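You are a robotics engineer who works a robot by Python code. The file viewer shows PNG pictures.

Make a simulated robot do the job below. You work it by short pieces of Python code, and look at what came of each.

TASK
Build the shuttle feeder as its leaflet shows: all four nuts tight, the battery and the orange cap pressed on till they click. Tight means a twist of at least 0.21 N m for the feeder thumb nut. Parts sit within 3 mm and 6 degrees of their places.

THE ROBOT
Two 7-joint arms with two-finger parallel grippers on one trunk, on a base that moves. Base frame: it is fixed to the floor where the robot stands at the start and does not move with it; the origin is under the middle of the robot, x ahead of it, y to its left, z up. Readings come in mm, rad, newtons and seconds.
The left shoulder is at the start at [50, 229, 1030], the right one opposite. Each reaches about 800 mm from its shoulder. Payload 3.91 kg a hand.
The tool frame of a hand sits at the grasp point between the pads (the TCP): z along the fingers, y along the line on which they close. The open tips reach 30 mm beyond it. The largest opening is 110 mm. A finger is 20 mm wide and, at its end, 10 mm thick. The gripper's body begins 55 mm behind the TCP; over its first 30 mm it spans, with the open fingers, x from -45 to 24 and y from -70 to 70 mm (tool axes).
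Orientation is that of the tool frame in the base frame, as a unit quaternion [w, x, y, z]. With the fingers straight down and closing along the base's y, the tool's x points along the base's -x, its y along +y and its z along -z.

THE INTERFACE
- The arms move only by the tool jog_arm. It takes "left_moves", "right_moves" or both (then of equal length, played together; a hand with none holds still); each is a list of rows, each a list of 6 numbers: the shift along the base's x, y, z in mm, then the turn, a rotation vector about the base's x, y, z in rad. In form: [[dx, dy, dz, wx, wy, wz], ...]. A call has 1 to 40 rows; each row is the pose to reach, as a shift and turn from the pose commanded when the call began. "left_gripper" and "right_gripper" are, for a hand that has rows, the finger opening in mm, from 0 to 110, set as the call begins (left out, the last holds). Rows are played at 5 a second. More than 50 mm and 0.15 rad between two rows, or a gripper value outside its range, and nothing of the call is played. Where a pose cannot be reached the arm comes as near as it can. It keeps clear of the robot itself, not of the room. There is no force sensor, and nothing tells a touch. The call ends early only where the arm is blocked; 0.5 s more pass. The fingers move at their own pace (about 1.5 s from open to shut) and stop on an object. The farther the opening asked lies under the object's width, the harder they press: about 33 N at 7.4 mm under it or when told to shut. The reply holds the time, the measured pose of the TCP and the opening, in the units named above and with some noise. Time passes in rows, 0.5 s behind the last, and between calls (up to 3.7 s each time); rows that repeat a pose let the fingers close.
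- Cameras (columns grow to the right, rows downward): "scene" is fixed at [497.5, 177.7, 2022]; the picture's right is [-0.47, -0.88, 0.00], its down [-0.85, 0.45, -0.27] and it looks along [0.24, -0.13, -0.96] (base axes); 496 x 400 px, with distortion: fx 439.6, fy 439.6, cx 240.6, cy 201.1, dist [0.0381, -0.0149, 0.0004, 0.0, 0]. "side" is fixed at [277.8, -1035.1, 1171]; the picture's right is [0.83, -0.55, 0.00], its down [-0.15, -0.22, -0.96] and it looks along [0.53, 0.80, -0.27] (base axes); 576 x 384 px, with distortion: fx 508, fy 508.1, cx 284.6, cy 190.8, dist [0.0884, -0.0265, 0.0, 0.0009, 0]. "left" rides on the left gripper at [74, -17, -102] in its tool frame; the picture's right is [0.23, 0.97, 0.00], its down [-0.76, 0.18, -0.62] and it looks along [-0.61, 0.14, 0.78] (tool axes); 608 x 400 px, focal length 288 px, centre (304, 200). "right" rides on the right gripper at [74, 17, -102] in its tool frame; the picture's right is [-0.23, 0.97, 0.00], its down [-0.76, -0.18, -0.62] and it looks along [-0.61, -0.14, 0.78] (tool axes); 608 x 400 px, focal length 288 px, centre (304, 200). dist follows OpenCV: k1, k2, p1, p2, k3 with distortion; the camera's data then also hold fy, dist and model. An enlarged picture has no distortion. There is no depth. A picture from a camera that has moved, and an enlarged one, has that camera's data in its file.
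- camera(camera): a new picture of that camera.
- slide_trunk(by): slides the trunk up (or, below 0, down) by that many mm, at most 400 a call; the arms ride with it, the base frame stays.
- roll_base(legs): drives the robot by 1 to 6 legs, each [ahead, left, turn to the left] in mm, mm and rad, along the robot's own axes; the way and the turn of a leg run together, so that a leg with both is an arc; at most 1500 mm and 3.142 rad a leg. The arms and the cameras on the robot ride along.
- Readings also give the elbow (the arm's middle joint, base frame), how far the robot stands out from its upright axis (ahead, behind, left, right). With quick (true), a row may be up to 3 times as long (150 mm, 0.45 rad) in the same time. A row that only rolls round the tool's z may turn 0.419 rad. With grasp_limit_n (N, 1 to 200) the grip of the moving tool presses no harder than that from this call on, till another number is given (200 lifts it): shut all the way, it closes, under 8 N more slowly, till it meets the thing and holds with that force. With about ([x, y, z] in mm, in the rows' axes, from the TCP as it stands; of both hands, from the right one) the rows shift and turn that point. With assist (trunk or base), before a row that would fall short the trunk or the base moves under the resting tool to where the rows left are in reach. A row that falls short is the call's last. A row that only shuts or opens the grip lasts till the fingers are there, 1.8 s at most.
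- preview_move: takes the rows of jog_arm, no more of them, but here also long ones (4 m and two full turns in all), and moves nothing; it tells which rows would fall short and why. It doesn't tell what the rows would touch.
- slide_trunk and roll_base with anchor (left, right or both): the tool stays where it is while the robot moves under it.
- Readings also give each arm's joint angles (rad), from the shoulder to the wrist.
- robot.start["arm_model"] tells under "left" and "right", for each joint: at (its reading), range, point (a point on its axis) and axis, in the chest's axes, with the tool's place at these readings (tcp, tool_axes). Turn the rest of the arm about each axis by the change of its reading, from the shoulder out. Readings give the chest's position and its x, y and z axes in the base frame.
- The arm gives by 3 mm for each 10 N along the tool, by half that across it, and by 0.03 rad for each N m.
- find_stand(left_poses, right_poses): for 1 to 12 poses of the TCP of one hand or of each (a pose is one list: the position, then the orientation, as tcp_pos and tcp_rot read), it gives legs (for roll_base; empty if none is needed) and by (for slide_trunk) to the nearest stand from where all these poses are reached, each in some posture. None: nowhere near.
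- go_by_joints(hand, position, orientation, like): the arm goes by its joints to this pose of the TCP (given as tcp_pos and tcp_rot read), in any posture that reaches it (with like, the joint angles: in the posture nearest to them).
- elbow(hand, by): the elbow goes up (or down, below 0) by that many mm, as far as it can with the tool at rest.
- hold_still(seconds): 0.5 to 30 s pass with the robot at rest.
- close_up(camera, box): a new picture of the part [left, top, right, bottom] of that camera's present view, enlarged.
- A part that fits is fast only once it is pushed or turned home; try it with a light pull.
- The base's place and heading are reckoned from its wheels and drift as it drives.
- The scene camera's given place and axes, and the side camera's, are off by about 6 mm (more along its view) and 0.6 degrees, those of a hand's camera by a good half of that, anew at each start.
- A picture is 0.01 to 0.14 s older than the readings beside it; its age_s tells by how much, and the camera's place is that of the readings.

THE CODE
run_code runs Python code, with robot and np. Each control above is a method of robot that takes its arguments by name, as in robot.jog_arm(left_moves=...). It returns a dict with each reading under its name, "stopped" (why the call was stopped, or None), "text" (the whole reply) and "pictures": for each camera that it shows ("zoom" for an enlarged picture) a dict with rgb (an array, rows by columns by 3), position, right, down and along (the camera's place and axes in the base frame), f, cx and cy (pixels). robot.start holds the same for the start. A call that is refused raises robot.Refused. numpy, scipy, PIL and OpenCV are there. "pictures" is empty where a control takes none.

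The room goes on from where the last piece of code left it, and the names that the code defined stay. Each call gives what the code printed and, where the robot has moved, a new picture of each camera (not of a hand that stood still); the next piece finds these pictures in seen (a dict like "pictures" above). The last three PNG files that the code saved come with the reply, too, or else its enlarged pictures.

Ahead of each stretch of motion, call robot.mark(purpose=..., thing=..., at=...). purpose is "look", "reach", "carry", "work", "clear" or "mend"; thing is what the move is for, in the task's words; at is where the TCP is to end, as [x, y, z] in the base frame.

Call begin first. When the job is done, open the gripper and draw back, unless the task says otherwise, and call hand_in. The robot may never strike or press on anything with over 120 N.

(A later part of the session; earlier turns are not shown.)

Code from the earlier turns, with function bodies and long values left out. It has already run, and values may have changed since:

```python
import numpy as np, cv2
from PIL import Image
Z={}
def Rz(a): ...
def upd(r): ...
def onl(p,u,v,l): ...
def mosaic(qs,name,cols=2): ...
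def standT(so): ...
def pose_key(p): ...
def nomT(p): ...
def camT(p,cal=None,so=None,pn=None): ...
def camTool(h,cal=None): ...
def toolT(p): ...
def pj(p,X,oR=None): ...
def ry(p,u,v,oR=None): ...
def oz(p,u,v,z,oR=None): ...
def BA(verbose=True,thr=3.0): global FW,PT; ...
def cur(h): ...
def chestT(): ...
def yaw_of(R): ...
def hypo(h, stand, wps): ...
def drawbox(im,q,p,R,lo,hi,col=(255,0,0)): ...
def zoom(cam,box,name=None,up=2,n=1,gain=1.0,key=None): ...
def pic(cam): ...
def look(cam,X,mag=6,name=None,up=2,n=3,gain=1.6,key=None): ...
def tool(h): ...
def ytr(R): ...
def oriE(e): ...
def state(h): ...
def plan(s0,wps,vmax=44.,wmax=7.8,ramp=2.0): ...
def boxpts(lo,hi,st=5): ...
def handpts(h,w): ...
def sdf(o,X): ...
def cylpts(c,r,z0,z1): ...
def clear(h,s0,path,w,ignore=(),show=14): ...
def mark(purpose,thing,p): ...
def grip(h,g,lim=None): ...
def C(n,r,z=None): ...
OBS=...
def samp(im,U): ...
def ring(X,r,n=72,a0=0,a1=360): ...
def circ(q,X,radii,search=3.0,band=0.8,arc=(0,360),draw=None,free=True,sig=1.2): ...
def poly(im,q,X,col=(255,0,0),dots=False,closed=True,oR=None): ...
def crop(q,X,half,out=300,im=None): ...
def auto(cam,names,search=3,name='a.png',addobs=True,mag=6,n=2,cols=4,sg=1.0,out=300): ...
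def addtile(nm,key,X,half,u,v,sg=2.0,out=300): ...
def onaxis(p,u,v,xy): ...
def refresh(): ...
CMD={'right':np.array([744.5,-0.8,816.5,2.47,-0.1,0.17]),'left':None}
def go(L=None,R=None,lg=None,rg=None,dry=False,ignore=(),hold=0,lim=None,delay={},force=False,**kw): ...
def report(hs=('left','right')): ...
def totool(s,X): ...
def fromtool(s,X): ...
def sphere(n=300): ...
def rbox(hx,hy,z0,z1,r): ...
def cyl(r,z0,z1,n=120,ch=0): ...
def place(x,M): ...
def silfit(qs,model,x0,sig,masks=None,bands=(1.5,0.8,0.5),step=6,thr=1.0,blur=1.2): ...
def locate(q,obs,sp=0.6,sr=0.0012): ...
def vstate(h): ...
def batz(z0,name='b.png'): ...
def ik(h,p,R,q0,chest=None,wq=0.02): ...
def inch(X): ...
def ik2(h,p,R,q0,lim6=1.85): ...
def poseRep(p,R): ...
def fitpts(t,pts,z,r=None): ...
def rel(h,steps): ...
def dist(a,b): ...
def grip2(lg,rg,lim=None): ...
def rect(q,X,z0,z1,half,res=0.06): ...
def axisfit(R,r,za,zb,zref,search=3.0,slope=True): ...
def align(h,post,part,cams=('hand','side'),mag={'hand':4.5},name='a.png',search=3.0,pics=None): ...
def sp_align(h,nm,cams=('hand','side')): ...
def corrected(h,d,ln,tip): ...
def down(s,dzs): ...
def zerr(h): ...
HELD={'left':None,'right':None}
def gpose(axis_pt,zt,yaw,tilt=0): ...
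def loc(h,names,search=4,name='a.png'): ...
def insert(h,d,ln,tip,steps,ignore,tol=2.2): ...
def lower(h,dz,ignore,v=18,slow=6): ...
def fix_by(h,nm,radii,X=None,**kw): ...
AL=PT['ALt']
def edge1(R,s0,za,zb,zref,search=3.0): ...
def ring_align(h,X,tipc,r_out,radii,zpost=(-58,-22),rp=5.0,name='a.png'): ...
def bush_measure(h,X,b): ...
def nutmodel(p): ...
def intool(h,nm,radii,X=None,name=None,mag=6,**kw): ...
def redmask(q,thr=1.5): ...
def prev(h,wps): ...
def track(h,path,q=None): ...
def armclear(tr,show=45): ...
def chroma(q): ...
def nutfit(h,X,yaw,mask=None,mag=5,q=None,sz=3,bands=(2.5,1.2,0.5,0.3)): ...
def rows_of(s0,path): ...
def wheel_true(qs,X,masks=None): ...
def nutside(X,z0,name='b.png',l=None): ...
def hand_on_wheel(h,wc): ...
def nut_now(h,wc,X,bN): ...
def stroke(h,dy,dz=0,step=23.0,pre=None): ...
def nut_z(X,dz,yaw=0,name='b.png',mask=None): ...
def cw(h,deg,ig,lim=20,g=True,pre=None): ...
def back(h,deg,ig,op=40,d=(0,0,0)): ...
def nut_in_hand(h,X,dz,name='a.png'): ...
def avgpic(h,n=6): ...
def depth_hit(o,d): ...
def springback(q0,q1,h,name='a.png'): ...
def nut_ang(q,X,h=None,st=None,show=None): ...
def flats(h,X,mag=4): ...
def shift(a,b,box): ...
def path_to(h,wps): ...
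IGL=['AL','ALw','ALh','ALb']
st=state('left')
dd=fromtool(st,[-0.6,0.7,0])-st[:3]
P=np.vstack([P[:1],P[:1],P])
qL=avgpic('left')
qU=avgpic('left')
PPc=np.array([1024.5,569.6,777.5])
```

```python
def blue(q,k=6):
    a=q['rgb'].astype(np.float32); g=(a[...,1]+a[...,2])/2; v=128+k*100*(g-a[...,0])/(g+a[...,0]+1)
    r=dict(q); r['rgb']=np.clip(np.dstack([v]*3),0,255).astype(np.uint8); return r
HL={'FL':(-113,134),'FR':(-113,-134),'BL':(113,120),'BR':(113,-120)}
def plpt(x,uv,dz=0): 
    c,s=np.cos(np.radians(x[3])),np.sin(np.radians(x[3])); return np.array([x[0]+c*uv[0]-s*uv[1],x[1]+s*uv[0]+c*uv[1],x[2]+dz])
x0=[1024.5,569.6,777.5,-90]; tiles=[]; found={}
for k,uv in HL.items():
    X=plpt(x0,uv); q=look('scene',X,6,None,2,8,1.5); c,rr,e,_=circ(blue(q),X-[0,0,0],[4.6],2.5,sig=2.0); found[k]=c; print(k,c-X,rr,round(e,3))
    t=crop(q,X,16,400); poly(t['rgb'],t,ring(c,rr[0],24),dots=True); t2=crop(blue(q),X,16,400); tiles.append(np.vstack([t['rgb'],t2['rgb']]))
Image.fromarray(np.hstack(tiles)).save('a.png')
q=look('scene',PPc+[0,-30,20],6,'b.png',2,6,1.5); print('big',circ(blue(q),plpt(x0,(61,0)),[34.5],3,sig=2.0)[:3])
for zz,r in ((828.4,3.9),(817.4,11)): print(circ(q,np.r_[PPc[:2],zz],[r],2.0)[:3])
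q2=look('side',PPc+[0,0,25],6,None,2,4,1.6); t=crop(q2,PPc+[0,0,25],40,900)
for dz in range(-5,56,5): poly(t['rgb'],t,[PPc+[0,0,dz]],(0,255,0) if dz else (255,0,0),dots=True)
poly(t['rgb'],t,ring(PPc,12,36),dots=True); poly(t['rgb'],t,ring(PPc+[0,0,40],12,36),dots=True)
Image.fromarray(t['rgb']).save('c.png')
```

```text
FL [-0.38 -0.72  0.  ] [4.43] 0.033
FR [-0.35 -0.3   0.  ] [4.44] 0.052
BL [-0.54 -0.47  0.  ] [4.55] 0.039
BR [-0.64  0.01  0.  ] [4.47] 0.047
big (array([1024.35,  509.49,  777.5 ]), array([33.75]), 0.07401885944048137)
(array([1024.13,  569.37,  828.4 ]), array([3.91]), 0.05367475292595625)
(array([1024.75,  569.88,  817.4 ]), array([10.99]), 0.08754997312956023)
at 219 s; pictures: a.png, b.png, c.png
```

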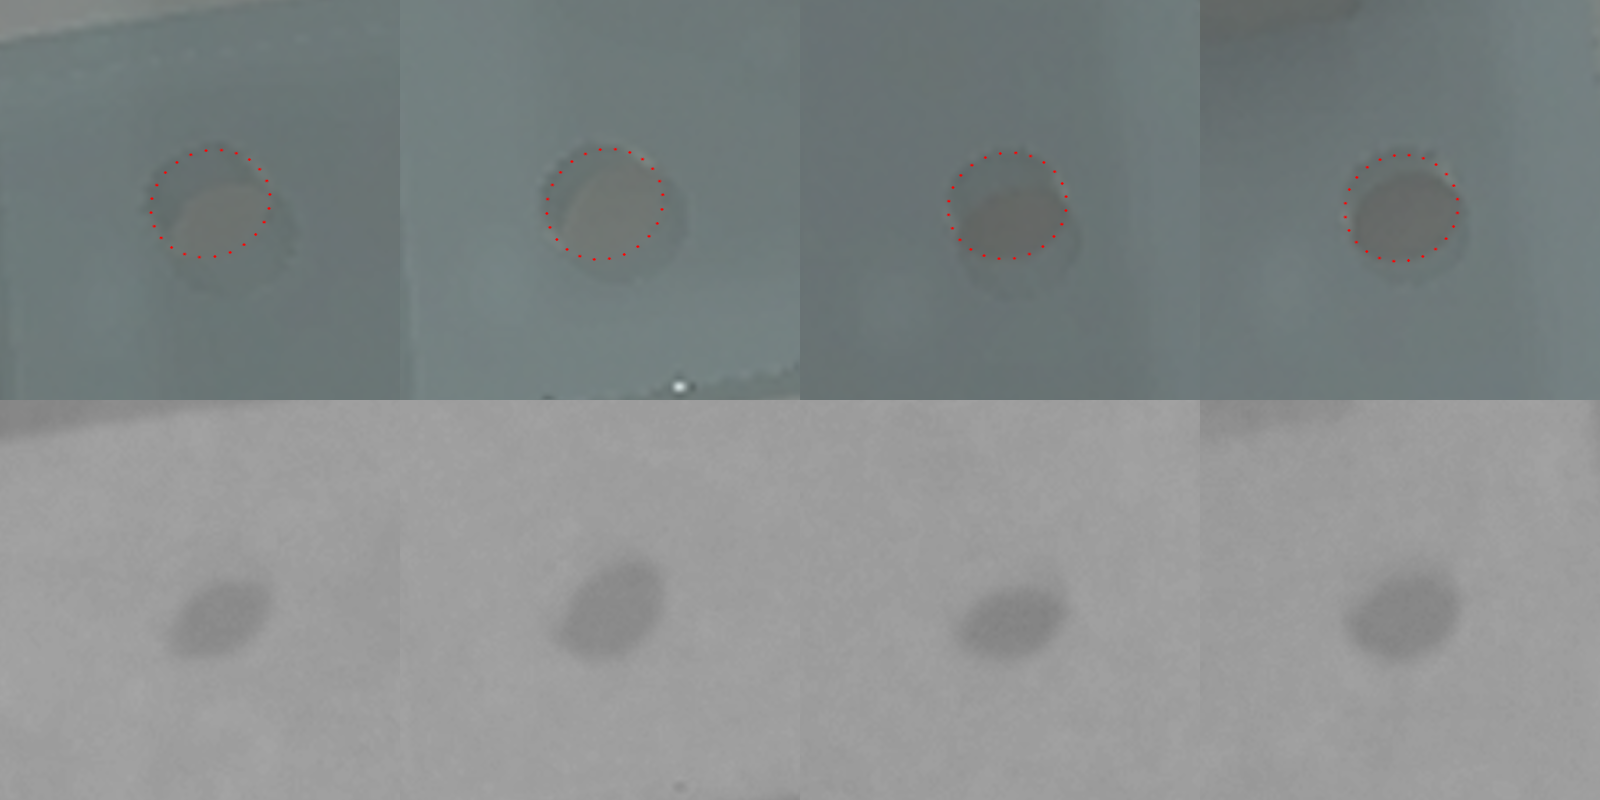

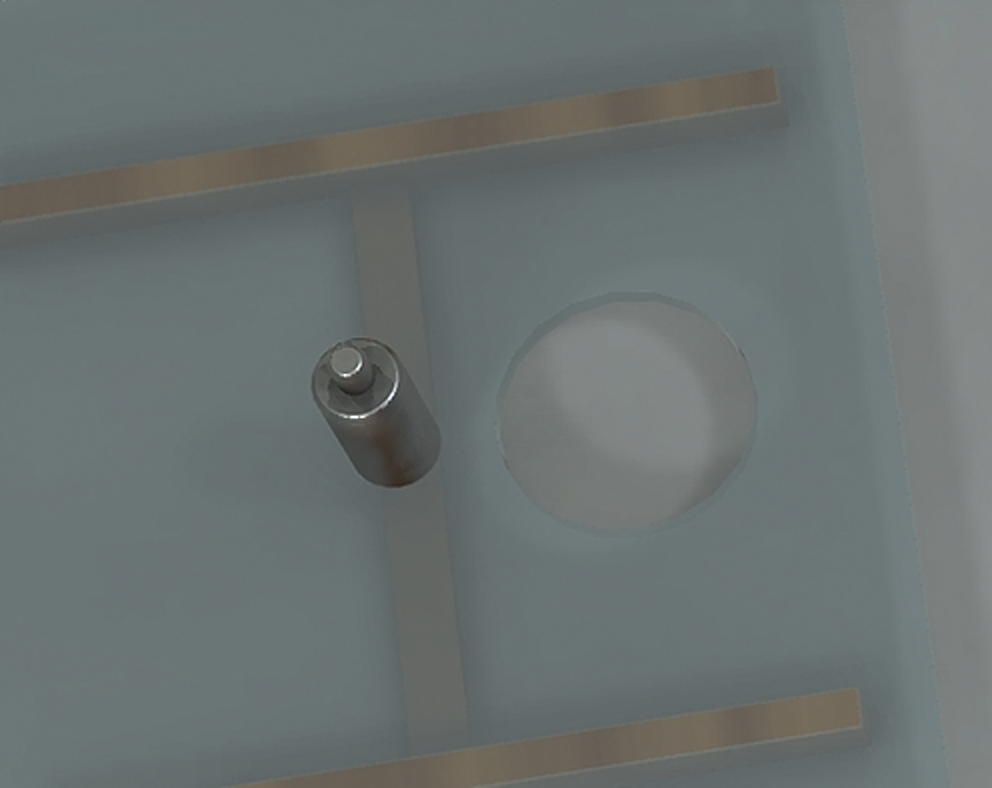

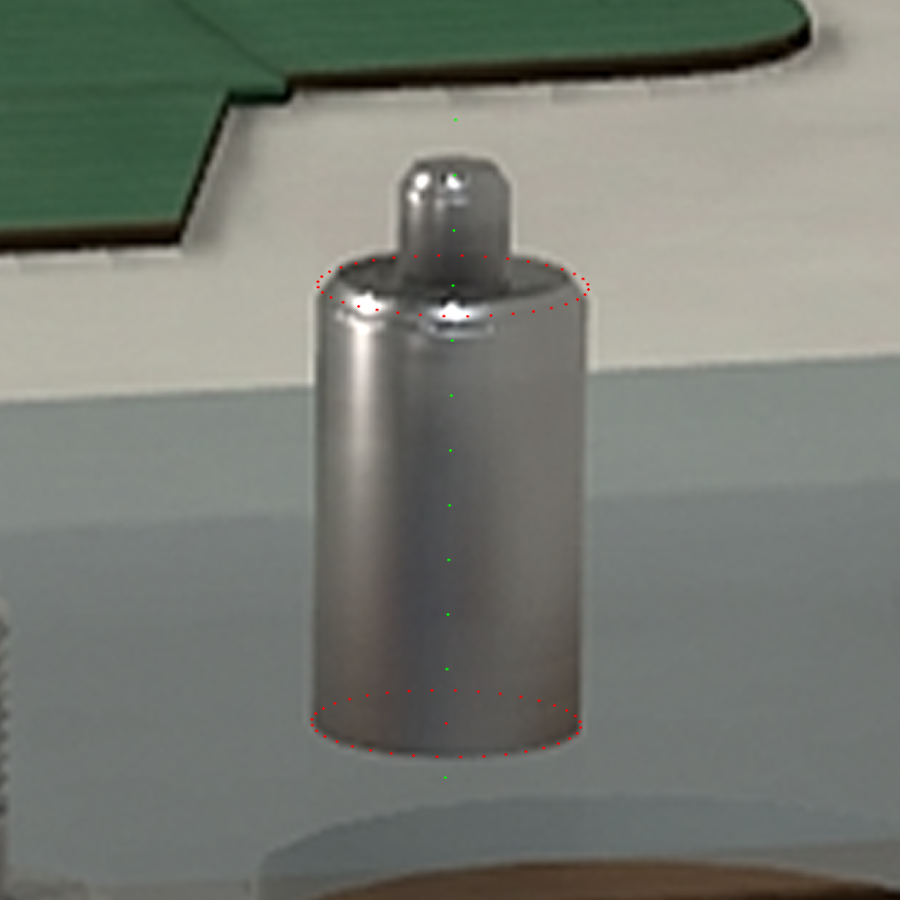

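```python
PL0=np.array([1024.4,569.5,777.5,-90.07])
def hubpose(c,zt,yaw,tilt,zc):
    """TCP at height zt such that the tool axis crosses the vertical through c at height zc"""
    z=oriE([yaw,tilt,0])[:,2]; t=(zc-zt)/z[2]; return np.array([c[0]-t*z[0],c[1]-t*z[1],zt])
print(oriE([-140,-13,0]))
yw,tl=-140,-14
G=hubpose(PL0,811.6,yw,tl,799); print(G)
c=CMD['left']
Lw=[(c[:3]+[0,0,65],c[3]+3,0,0,dict(r=25)),([860,440,968],-185,-5,0,dict(r=80)),(G+[0,0,95],yw-3,tl,0,dict(r=50)),(G+[0,0,40],yw,tl,0)]
go(L=Lw,lg=50,dry=True)
G2=hubpose([734.38,188.84],811.6+130,yw+90,tl,799+130)
P=plan(c,Lw); P=P[1::2].tolist()+[P[-1].tolist()]+[[*G,yw,tl,0],[*(G+[0,0,60]),yw,tl,0],[*(G+[-40,-20,170]),yw+5,tl,0],[880,380,985,yw+45,tl,0],[*(G2+[0,0,30]),yw+90,tl,0],[*G2,yw+90,tl,0]]
print(robot.preview_move(left_moves=rows_of(c,np.array(P)))['text'])
for p in (G,G+[0,0,60],G+[-40,-20,170]):
    w=p-190*oriE([yw,tl,0])[:,2]; print(np.linalg.norm(w-[431,421,1030]))
tr=track('left',np.array(P)); print(armclear(tr))
```

```text
[[ 0.75  0.64  0.17]
 [ 0.63 -0.77  0.14]
 [ 0.22  0.   -0.97]]
[1021.99  567.48  811.6 ]
left 17 rows; near: {'finger/PP': (12.4, 16.8), 'finger/ALh': (7.4, 0.0), 'finger/ALn': (9.8, 0.0)}
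every row is in reach
568.9696539031759
568.5430587227254
542.1361551086954
{}
at 219 s; pictures: scene, side
```

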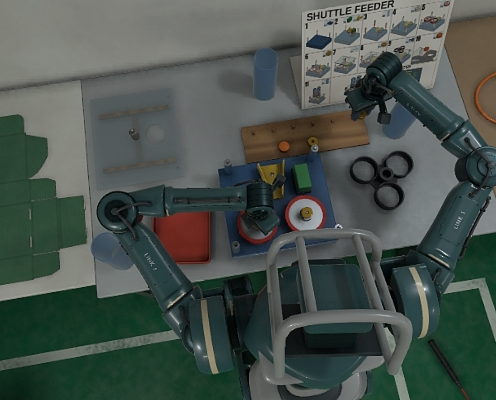

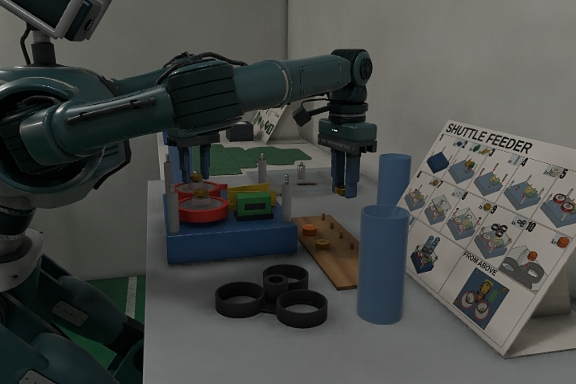

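```python
yw,tl=-140,-12
G=hubpose(PL0,811.4,yw,tl,799); print(G)
Lw=[(c[:3]+[0,0,65],c[3]+3,0,0,dict(r=25)),([860,440,968],-185,-5,0,dict(r=80)),(G+[0,0,95],yw-3,tl,0,dict(r=50)),(G+[0,0,40],yw,tl,0)]
mark('reach','clear plate by its hub',G)
go(L=Lw,lg=50)
st=state('left')
q=look('left',PL0[:3]+[0,0,40],3,None,2,3,1.4)
for zz,r in ((828.4,3.9),(817.5,11)):
    cc,rr,e,_=circ(q,np.r_[PL0[:2],zz],[r],3.0); print(cc-np.r_[PL0[:2],zz],rr,e); poly(q['rgb'],q,ring(cc,rr[0],24),dots=True)
Image.fromarray(q['rgb']).save('a.png')
q=look('left',PL0[:3],1,'b.png',2,4,1.3)
q2=look('side',PL0[:3]+[0,0,60],6,'c.png',2,2,1.8)
```

```text
[1022.38  567.81  811.4 ]
left 17 rows; near: {'finger/PP': (12.4, 16.8), 'finger/ALh': (7.4, 0.0), 'finger/ALn': (9.8, 0.0)}
left at [1024.07  567.93  851.41 -140.15  -11.9    -0.11] err [ 1.69  0.12  0.01 -0.15  0.1  -0.11] tcp err [ 0.42 -0.1  -0.2 ] w 50.2 q [ 1.66  0.59 -1.76  0.79  1.56 -1.4  -2.24] elbow [ 697.  580. 1047.]
t 223.1 stopped None chest [ 383.55  191.12 1029.3 ]
[-1.04 -0.87  0.  ] [3.69] 0.10643849267234051
[-0.95 -0.71  0.  ] [10.42] 0.05693242557817335
at 223 s; pictures: scene, left, side, a.png, b.png, c.png
```

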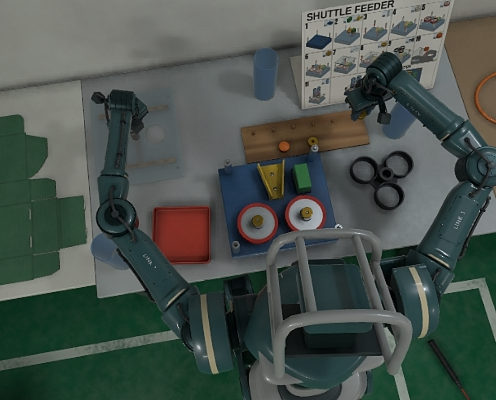

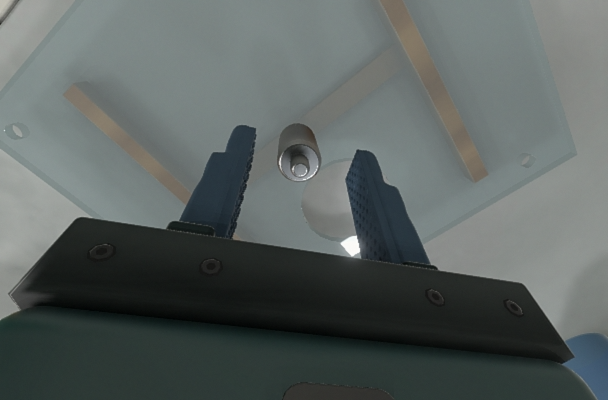

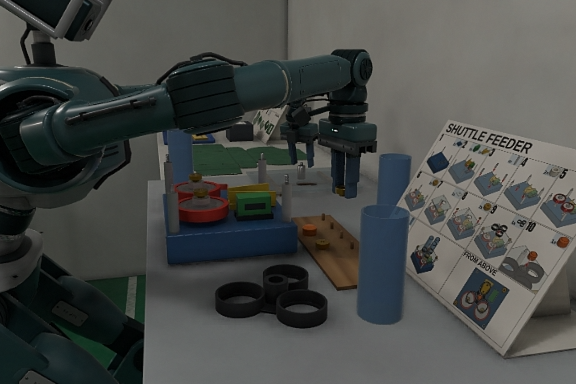

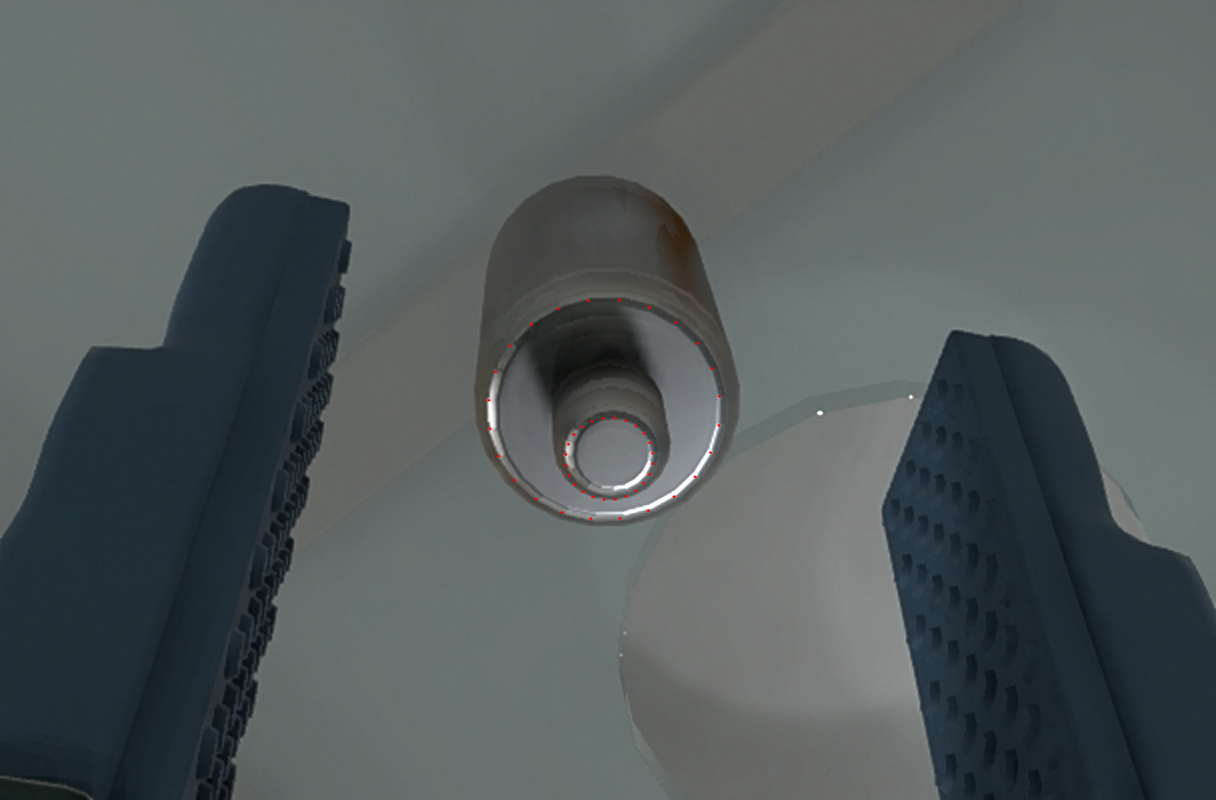

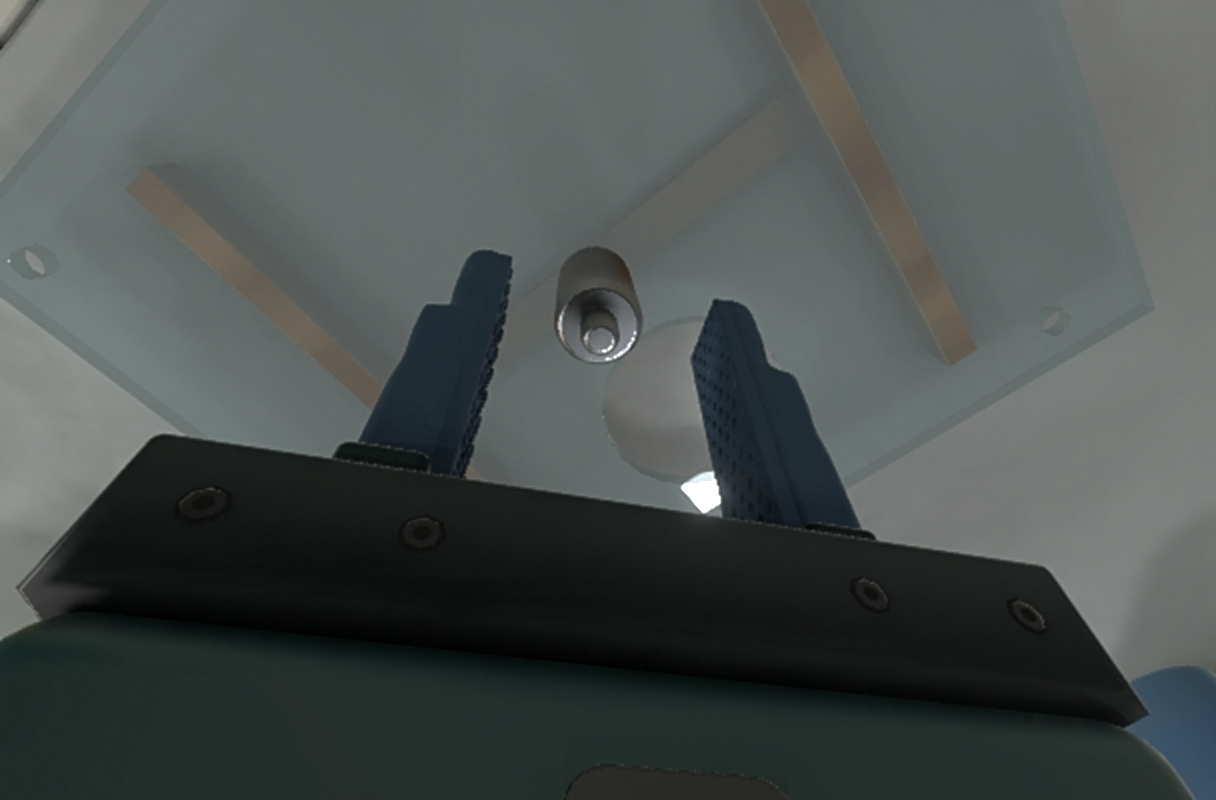

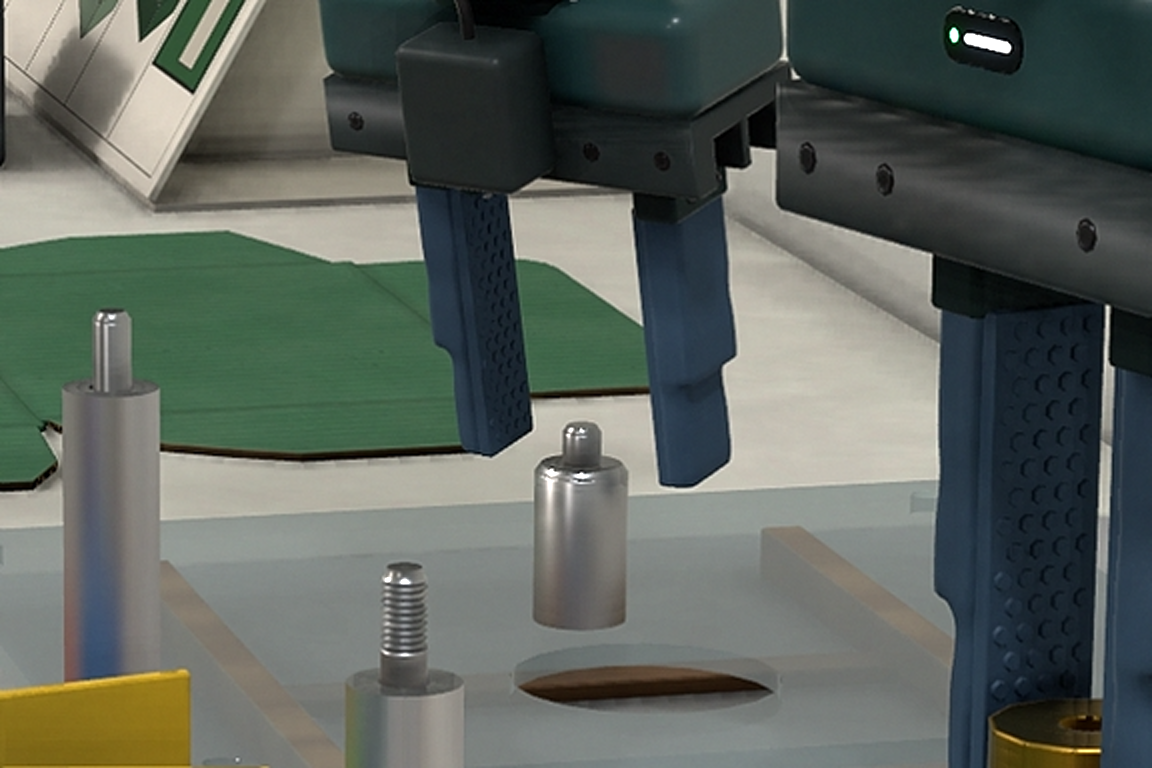

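```python
from scipy.optimize import least_squares
st=state('left'); tiles=[]; obs=[]
for k in ('FR','BL'):
    X=plpt(PL0,HL[k]); q=look('left',X,6,None,2,5,1.4); cc,rr,e,uv=circ(q,X,[4.8],3.0); print(k,cc-X,rr,round(e,3)); obs.append((q,X,cc))
    t=crop(q,X,16,500); poly(t['rgb'],t,ring(cc,rr[0],24),dots=True); poly(t['rgb'],t,ring(cc-[0,0,6],rr[0],24),(0,255,0),dots=True); tiles.append(t['rgb'])
q=look('left',PL0[:3]+[0,0,40],4,None,2,3,1.4)
for zz,r in ((828.4,3.7),(817.5,10.4)):
    X=np.r_[PL0[:2],zz]; cc,rr,e,_=circ(q,X,[r],3.0); obs.append((q,X,cc))
def f(x): return np.concatenate([ (pj(q,(X-x[:3])[None])-pj(q,cc[None])).ravel()/q['f']*150 for q,X,cc in obs])
r=least_squares(f,np.zeros(3)); print('true hand minus reading',r.x,r.fun.round(2)); hand=st[:3]+r.x; print(hand,'wanted',G+[0,0,40],st)
Image.fromarray(np.hstack(tiles)).save('a.png')
```

```text
FR [-1.2  -0.36  0.  ] [4.83] 0.028
BL [-0.05 -0.56  0.  ] [4.76] 0.024
true hand minus reading [ 0.71  0.4  -0.55] [-0.13 -0.11 -0.21  0.33  0.23  0.07  0.03 -0.22]
[1024.77  568.33  850.86] wanted [1022.38  567.81  851.4 ] [1024.07  567.93  851.41 -140.15  -11.9    -0.11]
at 223 s; pictures: a.png
```

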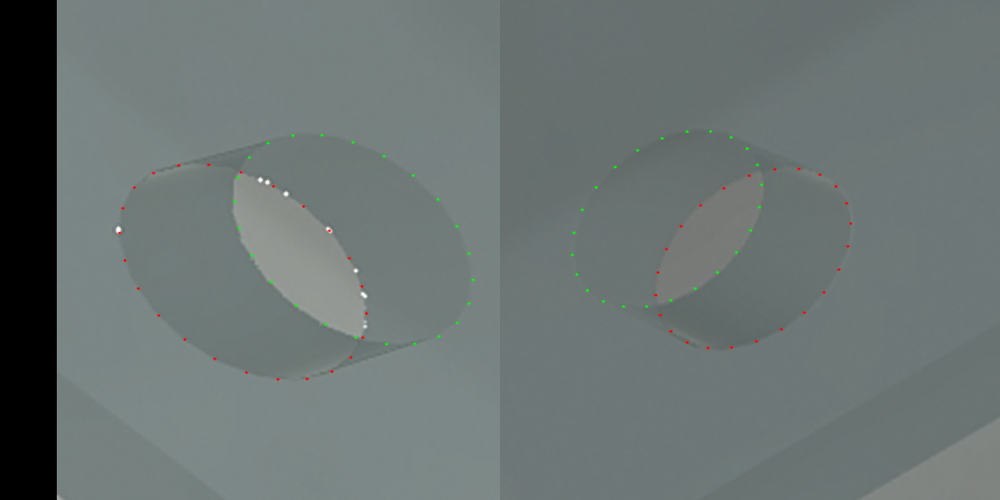

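```python
c=CMD['left']; dx=(-2.4,-0.5)
mark('reach','clear plate by its hub',G)
go(L=rel('left',[(dx[0]*.7,dx[1]*.7,-6),(*dx,-17),(*dx,-28),(*dx,-36),(*dx,-39.5)]),lg=40,ignore=['PP'])
grip('left',0,200)
def plate_hand(h,x,name='a.png',hole='BL'):
    """rays to the plate's features from the hand camera, as points at their known heights"""
    tiles=[]; out={}
    for k,X,r,mag,half in ((hole,plpt(x,HL[hole]),4.8,6,16),('pin',plpt(x,(0,0),50.9),3.7,6,16),('hub',plpt(x,(0,0),40),10.4,6,16)):
        if k!='hub': q=look(h,X,mag,None,2,4,1.4)
        cc,rr,e,uv=circ(q,X,[r],3.0); print(k,cc-X,rr,round(e,3)); out[k]=(q,X,cc)
        t=crop(q,X,half,500); poly(t['rgb'],t,ring(cc,rr[0],24),dots=True); tiles.append(t['rgb'])
    Image.fromarray(np.hstack(tiles)).save(name); return out
ph0=plate_hand('left',PL0); st0=state('left'); print(st0)
for k in ('FL','FR','BL','BR'):
    X=plpt(PL0,HL[k]); q=look('scene',X,6,None,2,6,1.5); cc,rr,e,_=circ(blue(q),X,[4.5],2.5,sig=2.0); print(k,cc-found[k],rr,round(e,3))
q2=look('side',PL0[:3]+[0,0,40],6,'c.png',2,2,1.8)
```

```text
left 5 rows; near: {'finger/plate': (3.0, 5.0)}
left at [1022.7   567.23  812.06 -140.11  -11.94   -0.14] err [ 2.72 -0.08  0.16 -0.11  0.06 -0.14] tcp err [0.74 0.02 1.4 ] w 40.1 q [ 1.59  0.6  -1.75  0.8   1.53 -1.33 -2.23] elbow [ 700.  580. 1028.]
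t 224.3 stopped None chest [ 383.55  191.12 1029.3 ]
width 23.7 t 225.1 None
BL [0.18 0.38 0.  ] [4.74] 0.027
pin [ 0.34 -0.63  0.  ] [3.83] 0.029
hub [-0.29  0.18  0.  ] [10.85] 0.067
[1022.53  567.44  812.24 -140.13  -11.96   -0.16]
FL [-2.2 -1.4  0. ] [4.03] 0.082
FR [-1.02  2.55  0.  ] [4.4] 0.112
BL [-0.18 -0.37  0.  ] [4.22] 0.045
BR [ 0.27 -0.41  0.  ] [4.39] 0.058
at 225 s; pictures: scene, left, side, a.png, c.png
```

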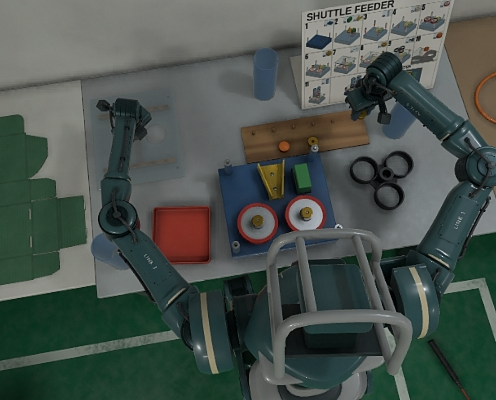

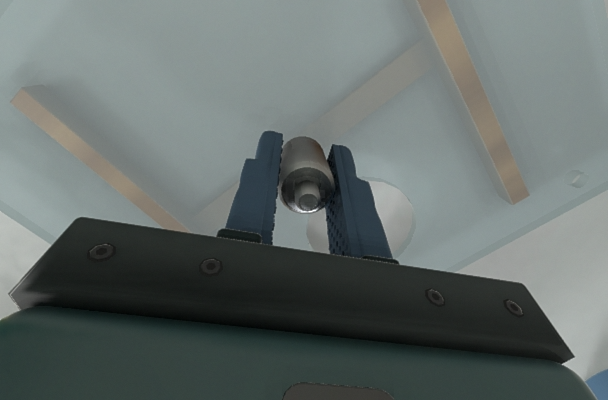

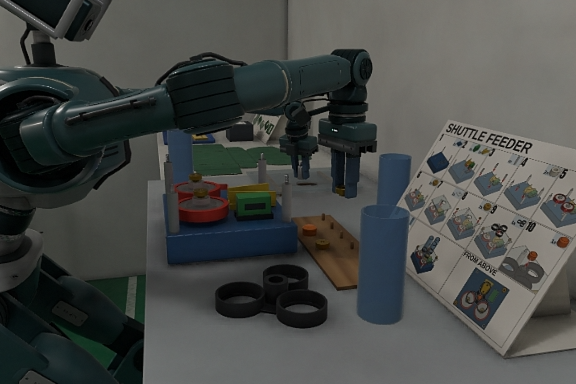

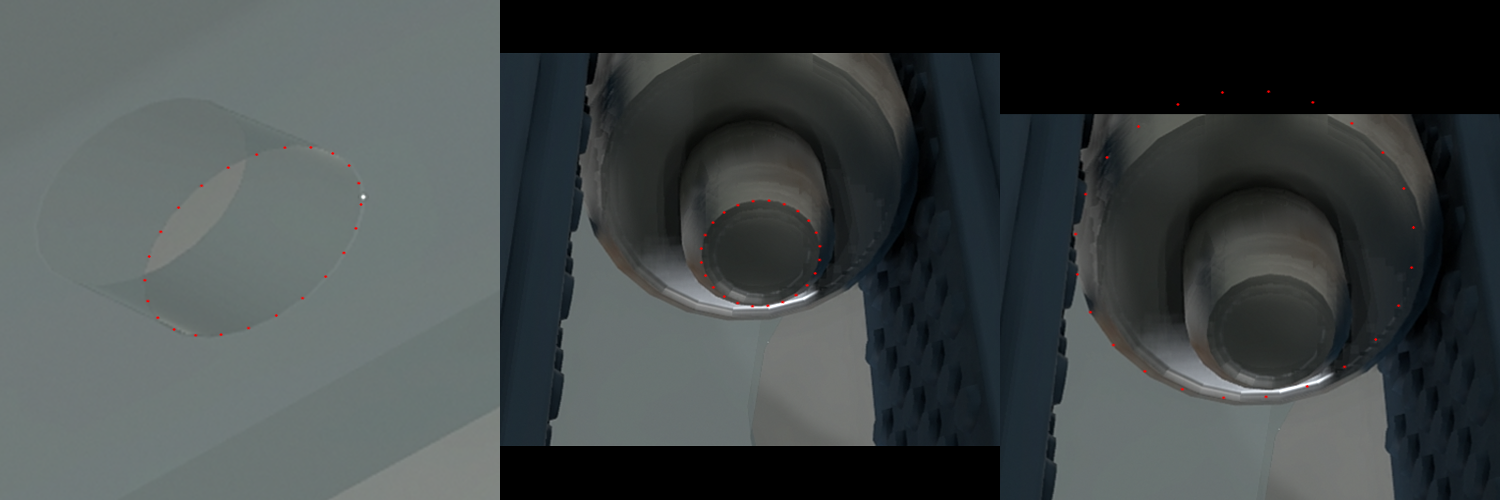

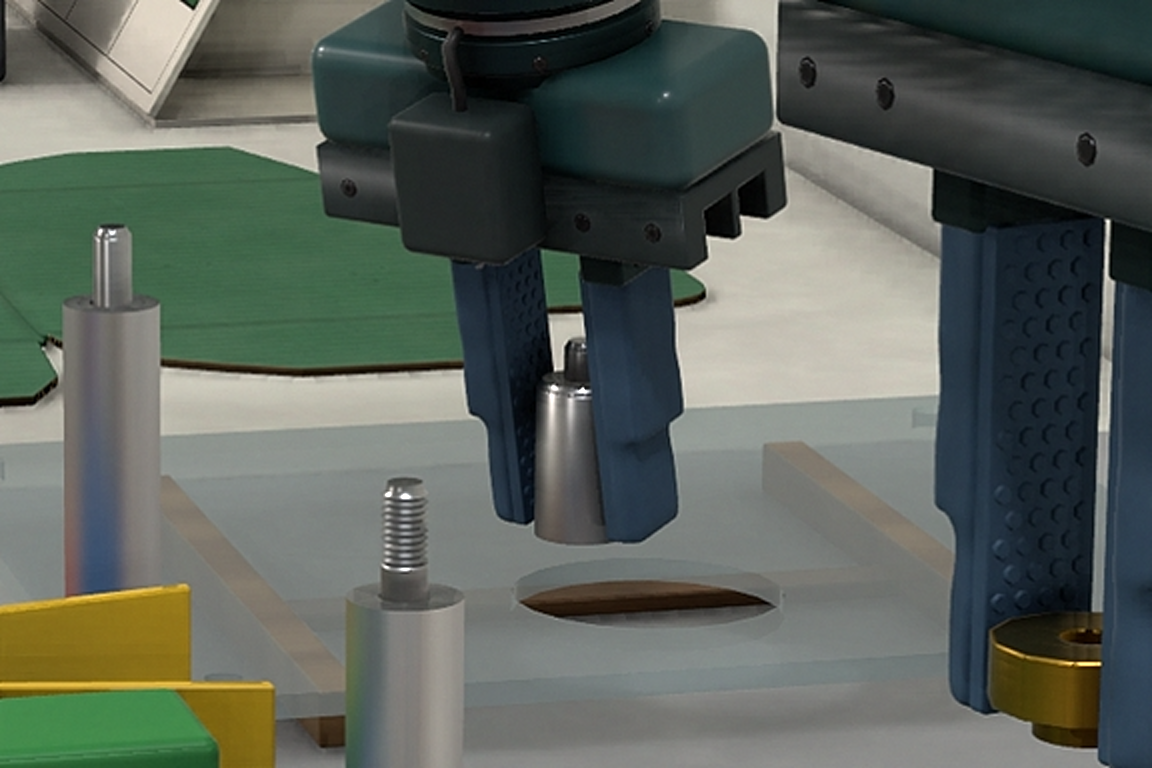

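```python
OBS.pop('plate',None); OBS.pop('PP',None); OBS['rests']=('b',1024.5,569,95,115,771.5,0)
pts=[plpt(PL0,(u,v),dz) for u in np.linspace(-130,130,27) for v in np.linspace(-150,150,31) for dz in (-6,)]
HELD['left']=np.array([totool(st0,p) for p in pts])
BC=np.array([734.38,188.84]); c=CMD['left'].copy()
# true TCP relative to the hub's foot, turned by 90 degrees
rel0=st0[:3]-PL0[:3]; rel1=Rz(90.0)@rel0 if abs(Rz(90.0)[0,0])<1e-6 else Rz(np.pi/2)@rel0
Gp=np.r_[BC,937.0]+rel1; print(rel0,rel1,Gp)
Lw=[(c[:3]+[0,0,45],yw,tl,0,dict(r=25,v=20)),([965,495,975],yw+12,tl,0,dict(r=70,v=34,w=5.5)),([Gp[0]+18,Gp[1]+24,990],yw+86,tl,0,dict(r=20,v=34,w=5.5)),(Gp,yw+90,tl,0,dict(v=12,w=3))]
mark('carry','clear plate onto the posts',Gp)
go(L=Lw,ignore=['rests'],dry=True)
```

```text
[-1.87 -2.06 34.74] [ 2.06 -1.87 34.74] [736.44 186.97 971.74]
left 24 rows; near: {'held/table': (13.1, 0.0), 'held/FL': (9.6, 24.0), 'held/FR': (13.1, 24.0), 'held/BL': (8.9, 7.5), 'held/BR': (9.3, 24.0)}
at 225 s; pictures: scene, side
```

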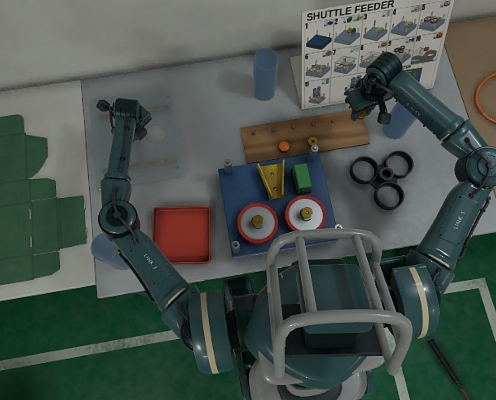

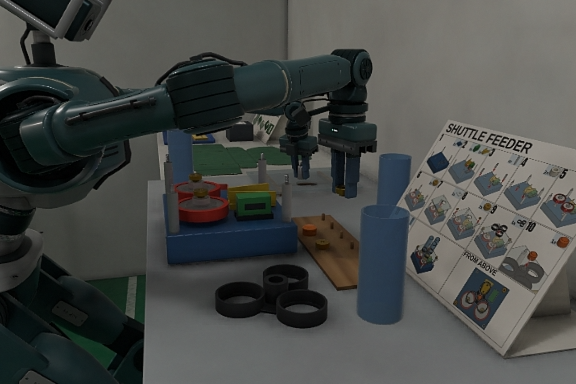

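```python
Lw=[(c[:3]+[0,0,60],yw,tl,0,dict(r=25,v=22)),([990,525,998],yw+8,tl,0,dict(r=70,v=34,w=5.5)),([Gp[0]+18,Gp[1]+24,998],yw+86,tl,0,dict(r=20,v=34,w=5.5)),(Gp,yw+90,tl,0,dict(v=12,w=3))]
go(L=Lw,ignore=['rests'])
q=look('scene',np.r_[BC,930],2.6,'a.png',3,6,1.6)
q2=look('side',np.r_[BC,925],3,'b.png',3,4,1.7)
q3=look('left',np.r_[BC,930],1,'c.png',2,3,1.3)
```

```text
left 25 rows; near: {'held/table': (13.1, 0.0), 'held/FL': (9.6, 25.0), 'held/FR': (13.1, 25.0), 'held/BL': (14.0, 25.0), 'held/BR': (9.3, 25.0)}
left at [737.06 187.52 971.03 -49.95 -11.77  -0.01] err [ 0.62  0.55 -0.71  0.05  0.23 -0.01] tcp err [-0.25 -0.47  0.74] w 23.7 q [ 2.12  0.15 -1.78  1.64  2.21 -1.61  0.52] elbow [ 699.  449. 1190.]
t 230.6 stopped None chest [ 382.16  191.49 1030.  ]
at 231 s; pictures: scene, left, side, a.png, b.png, c.png
```

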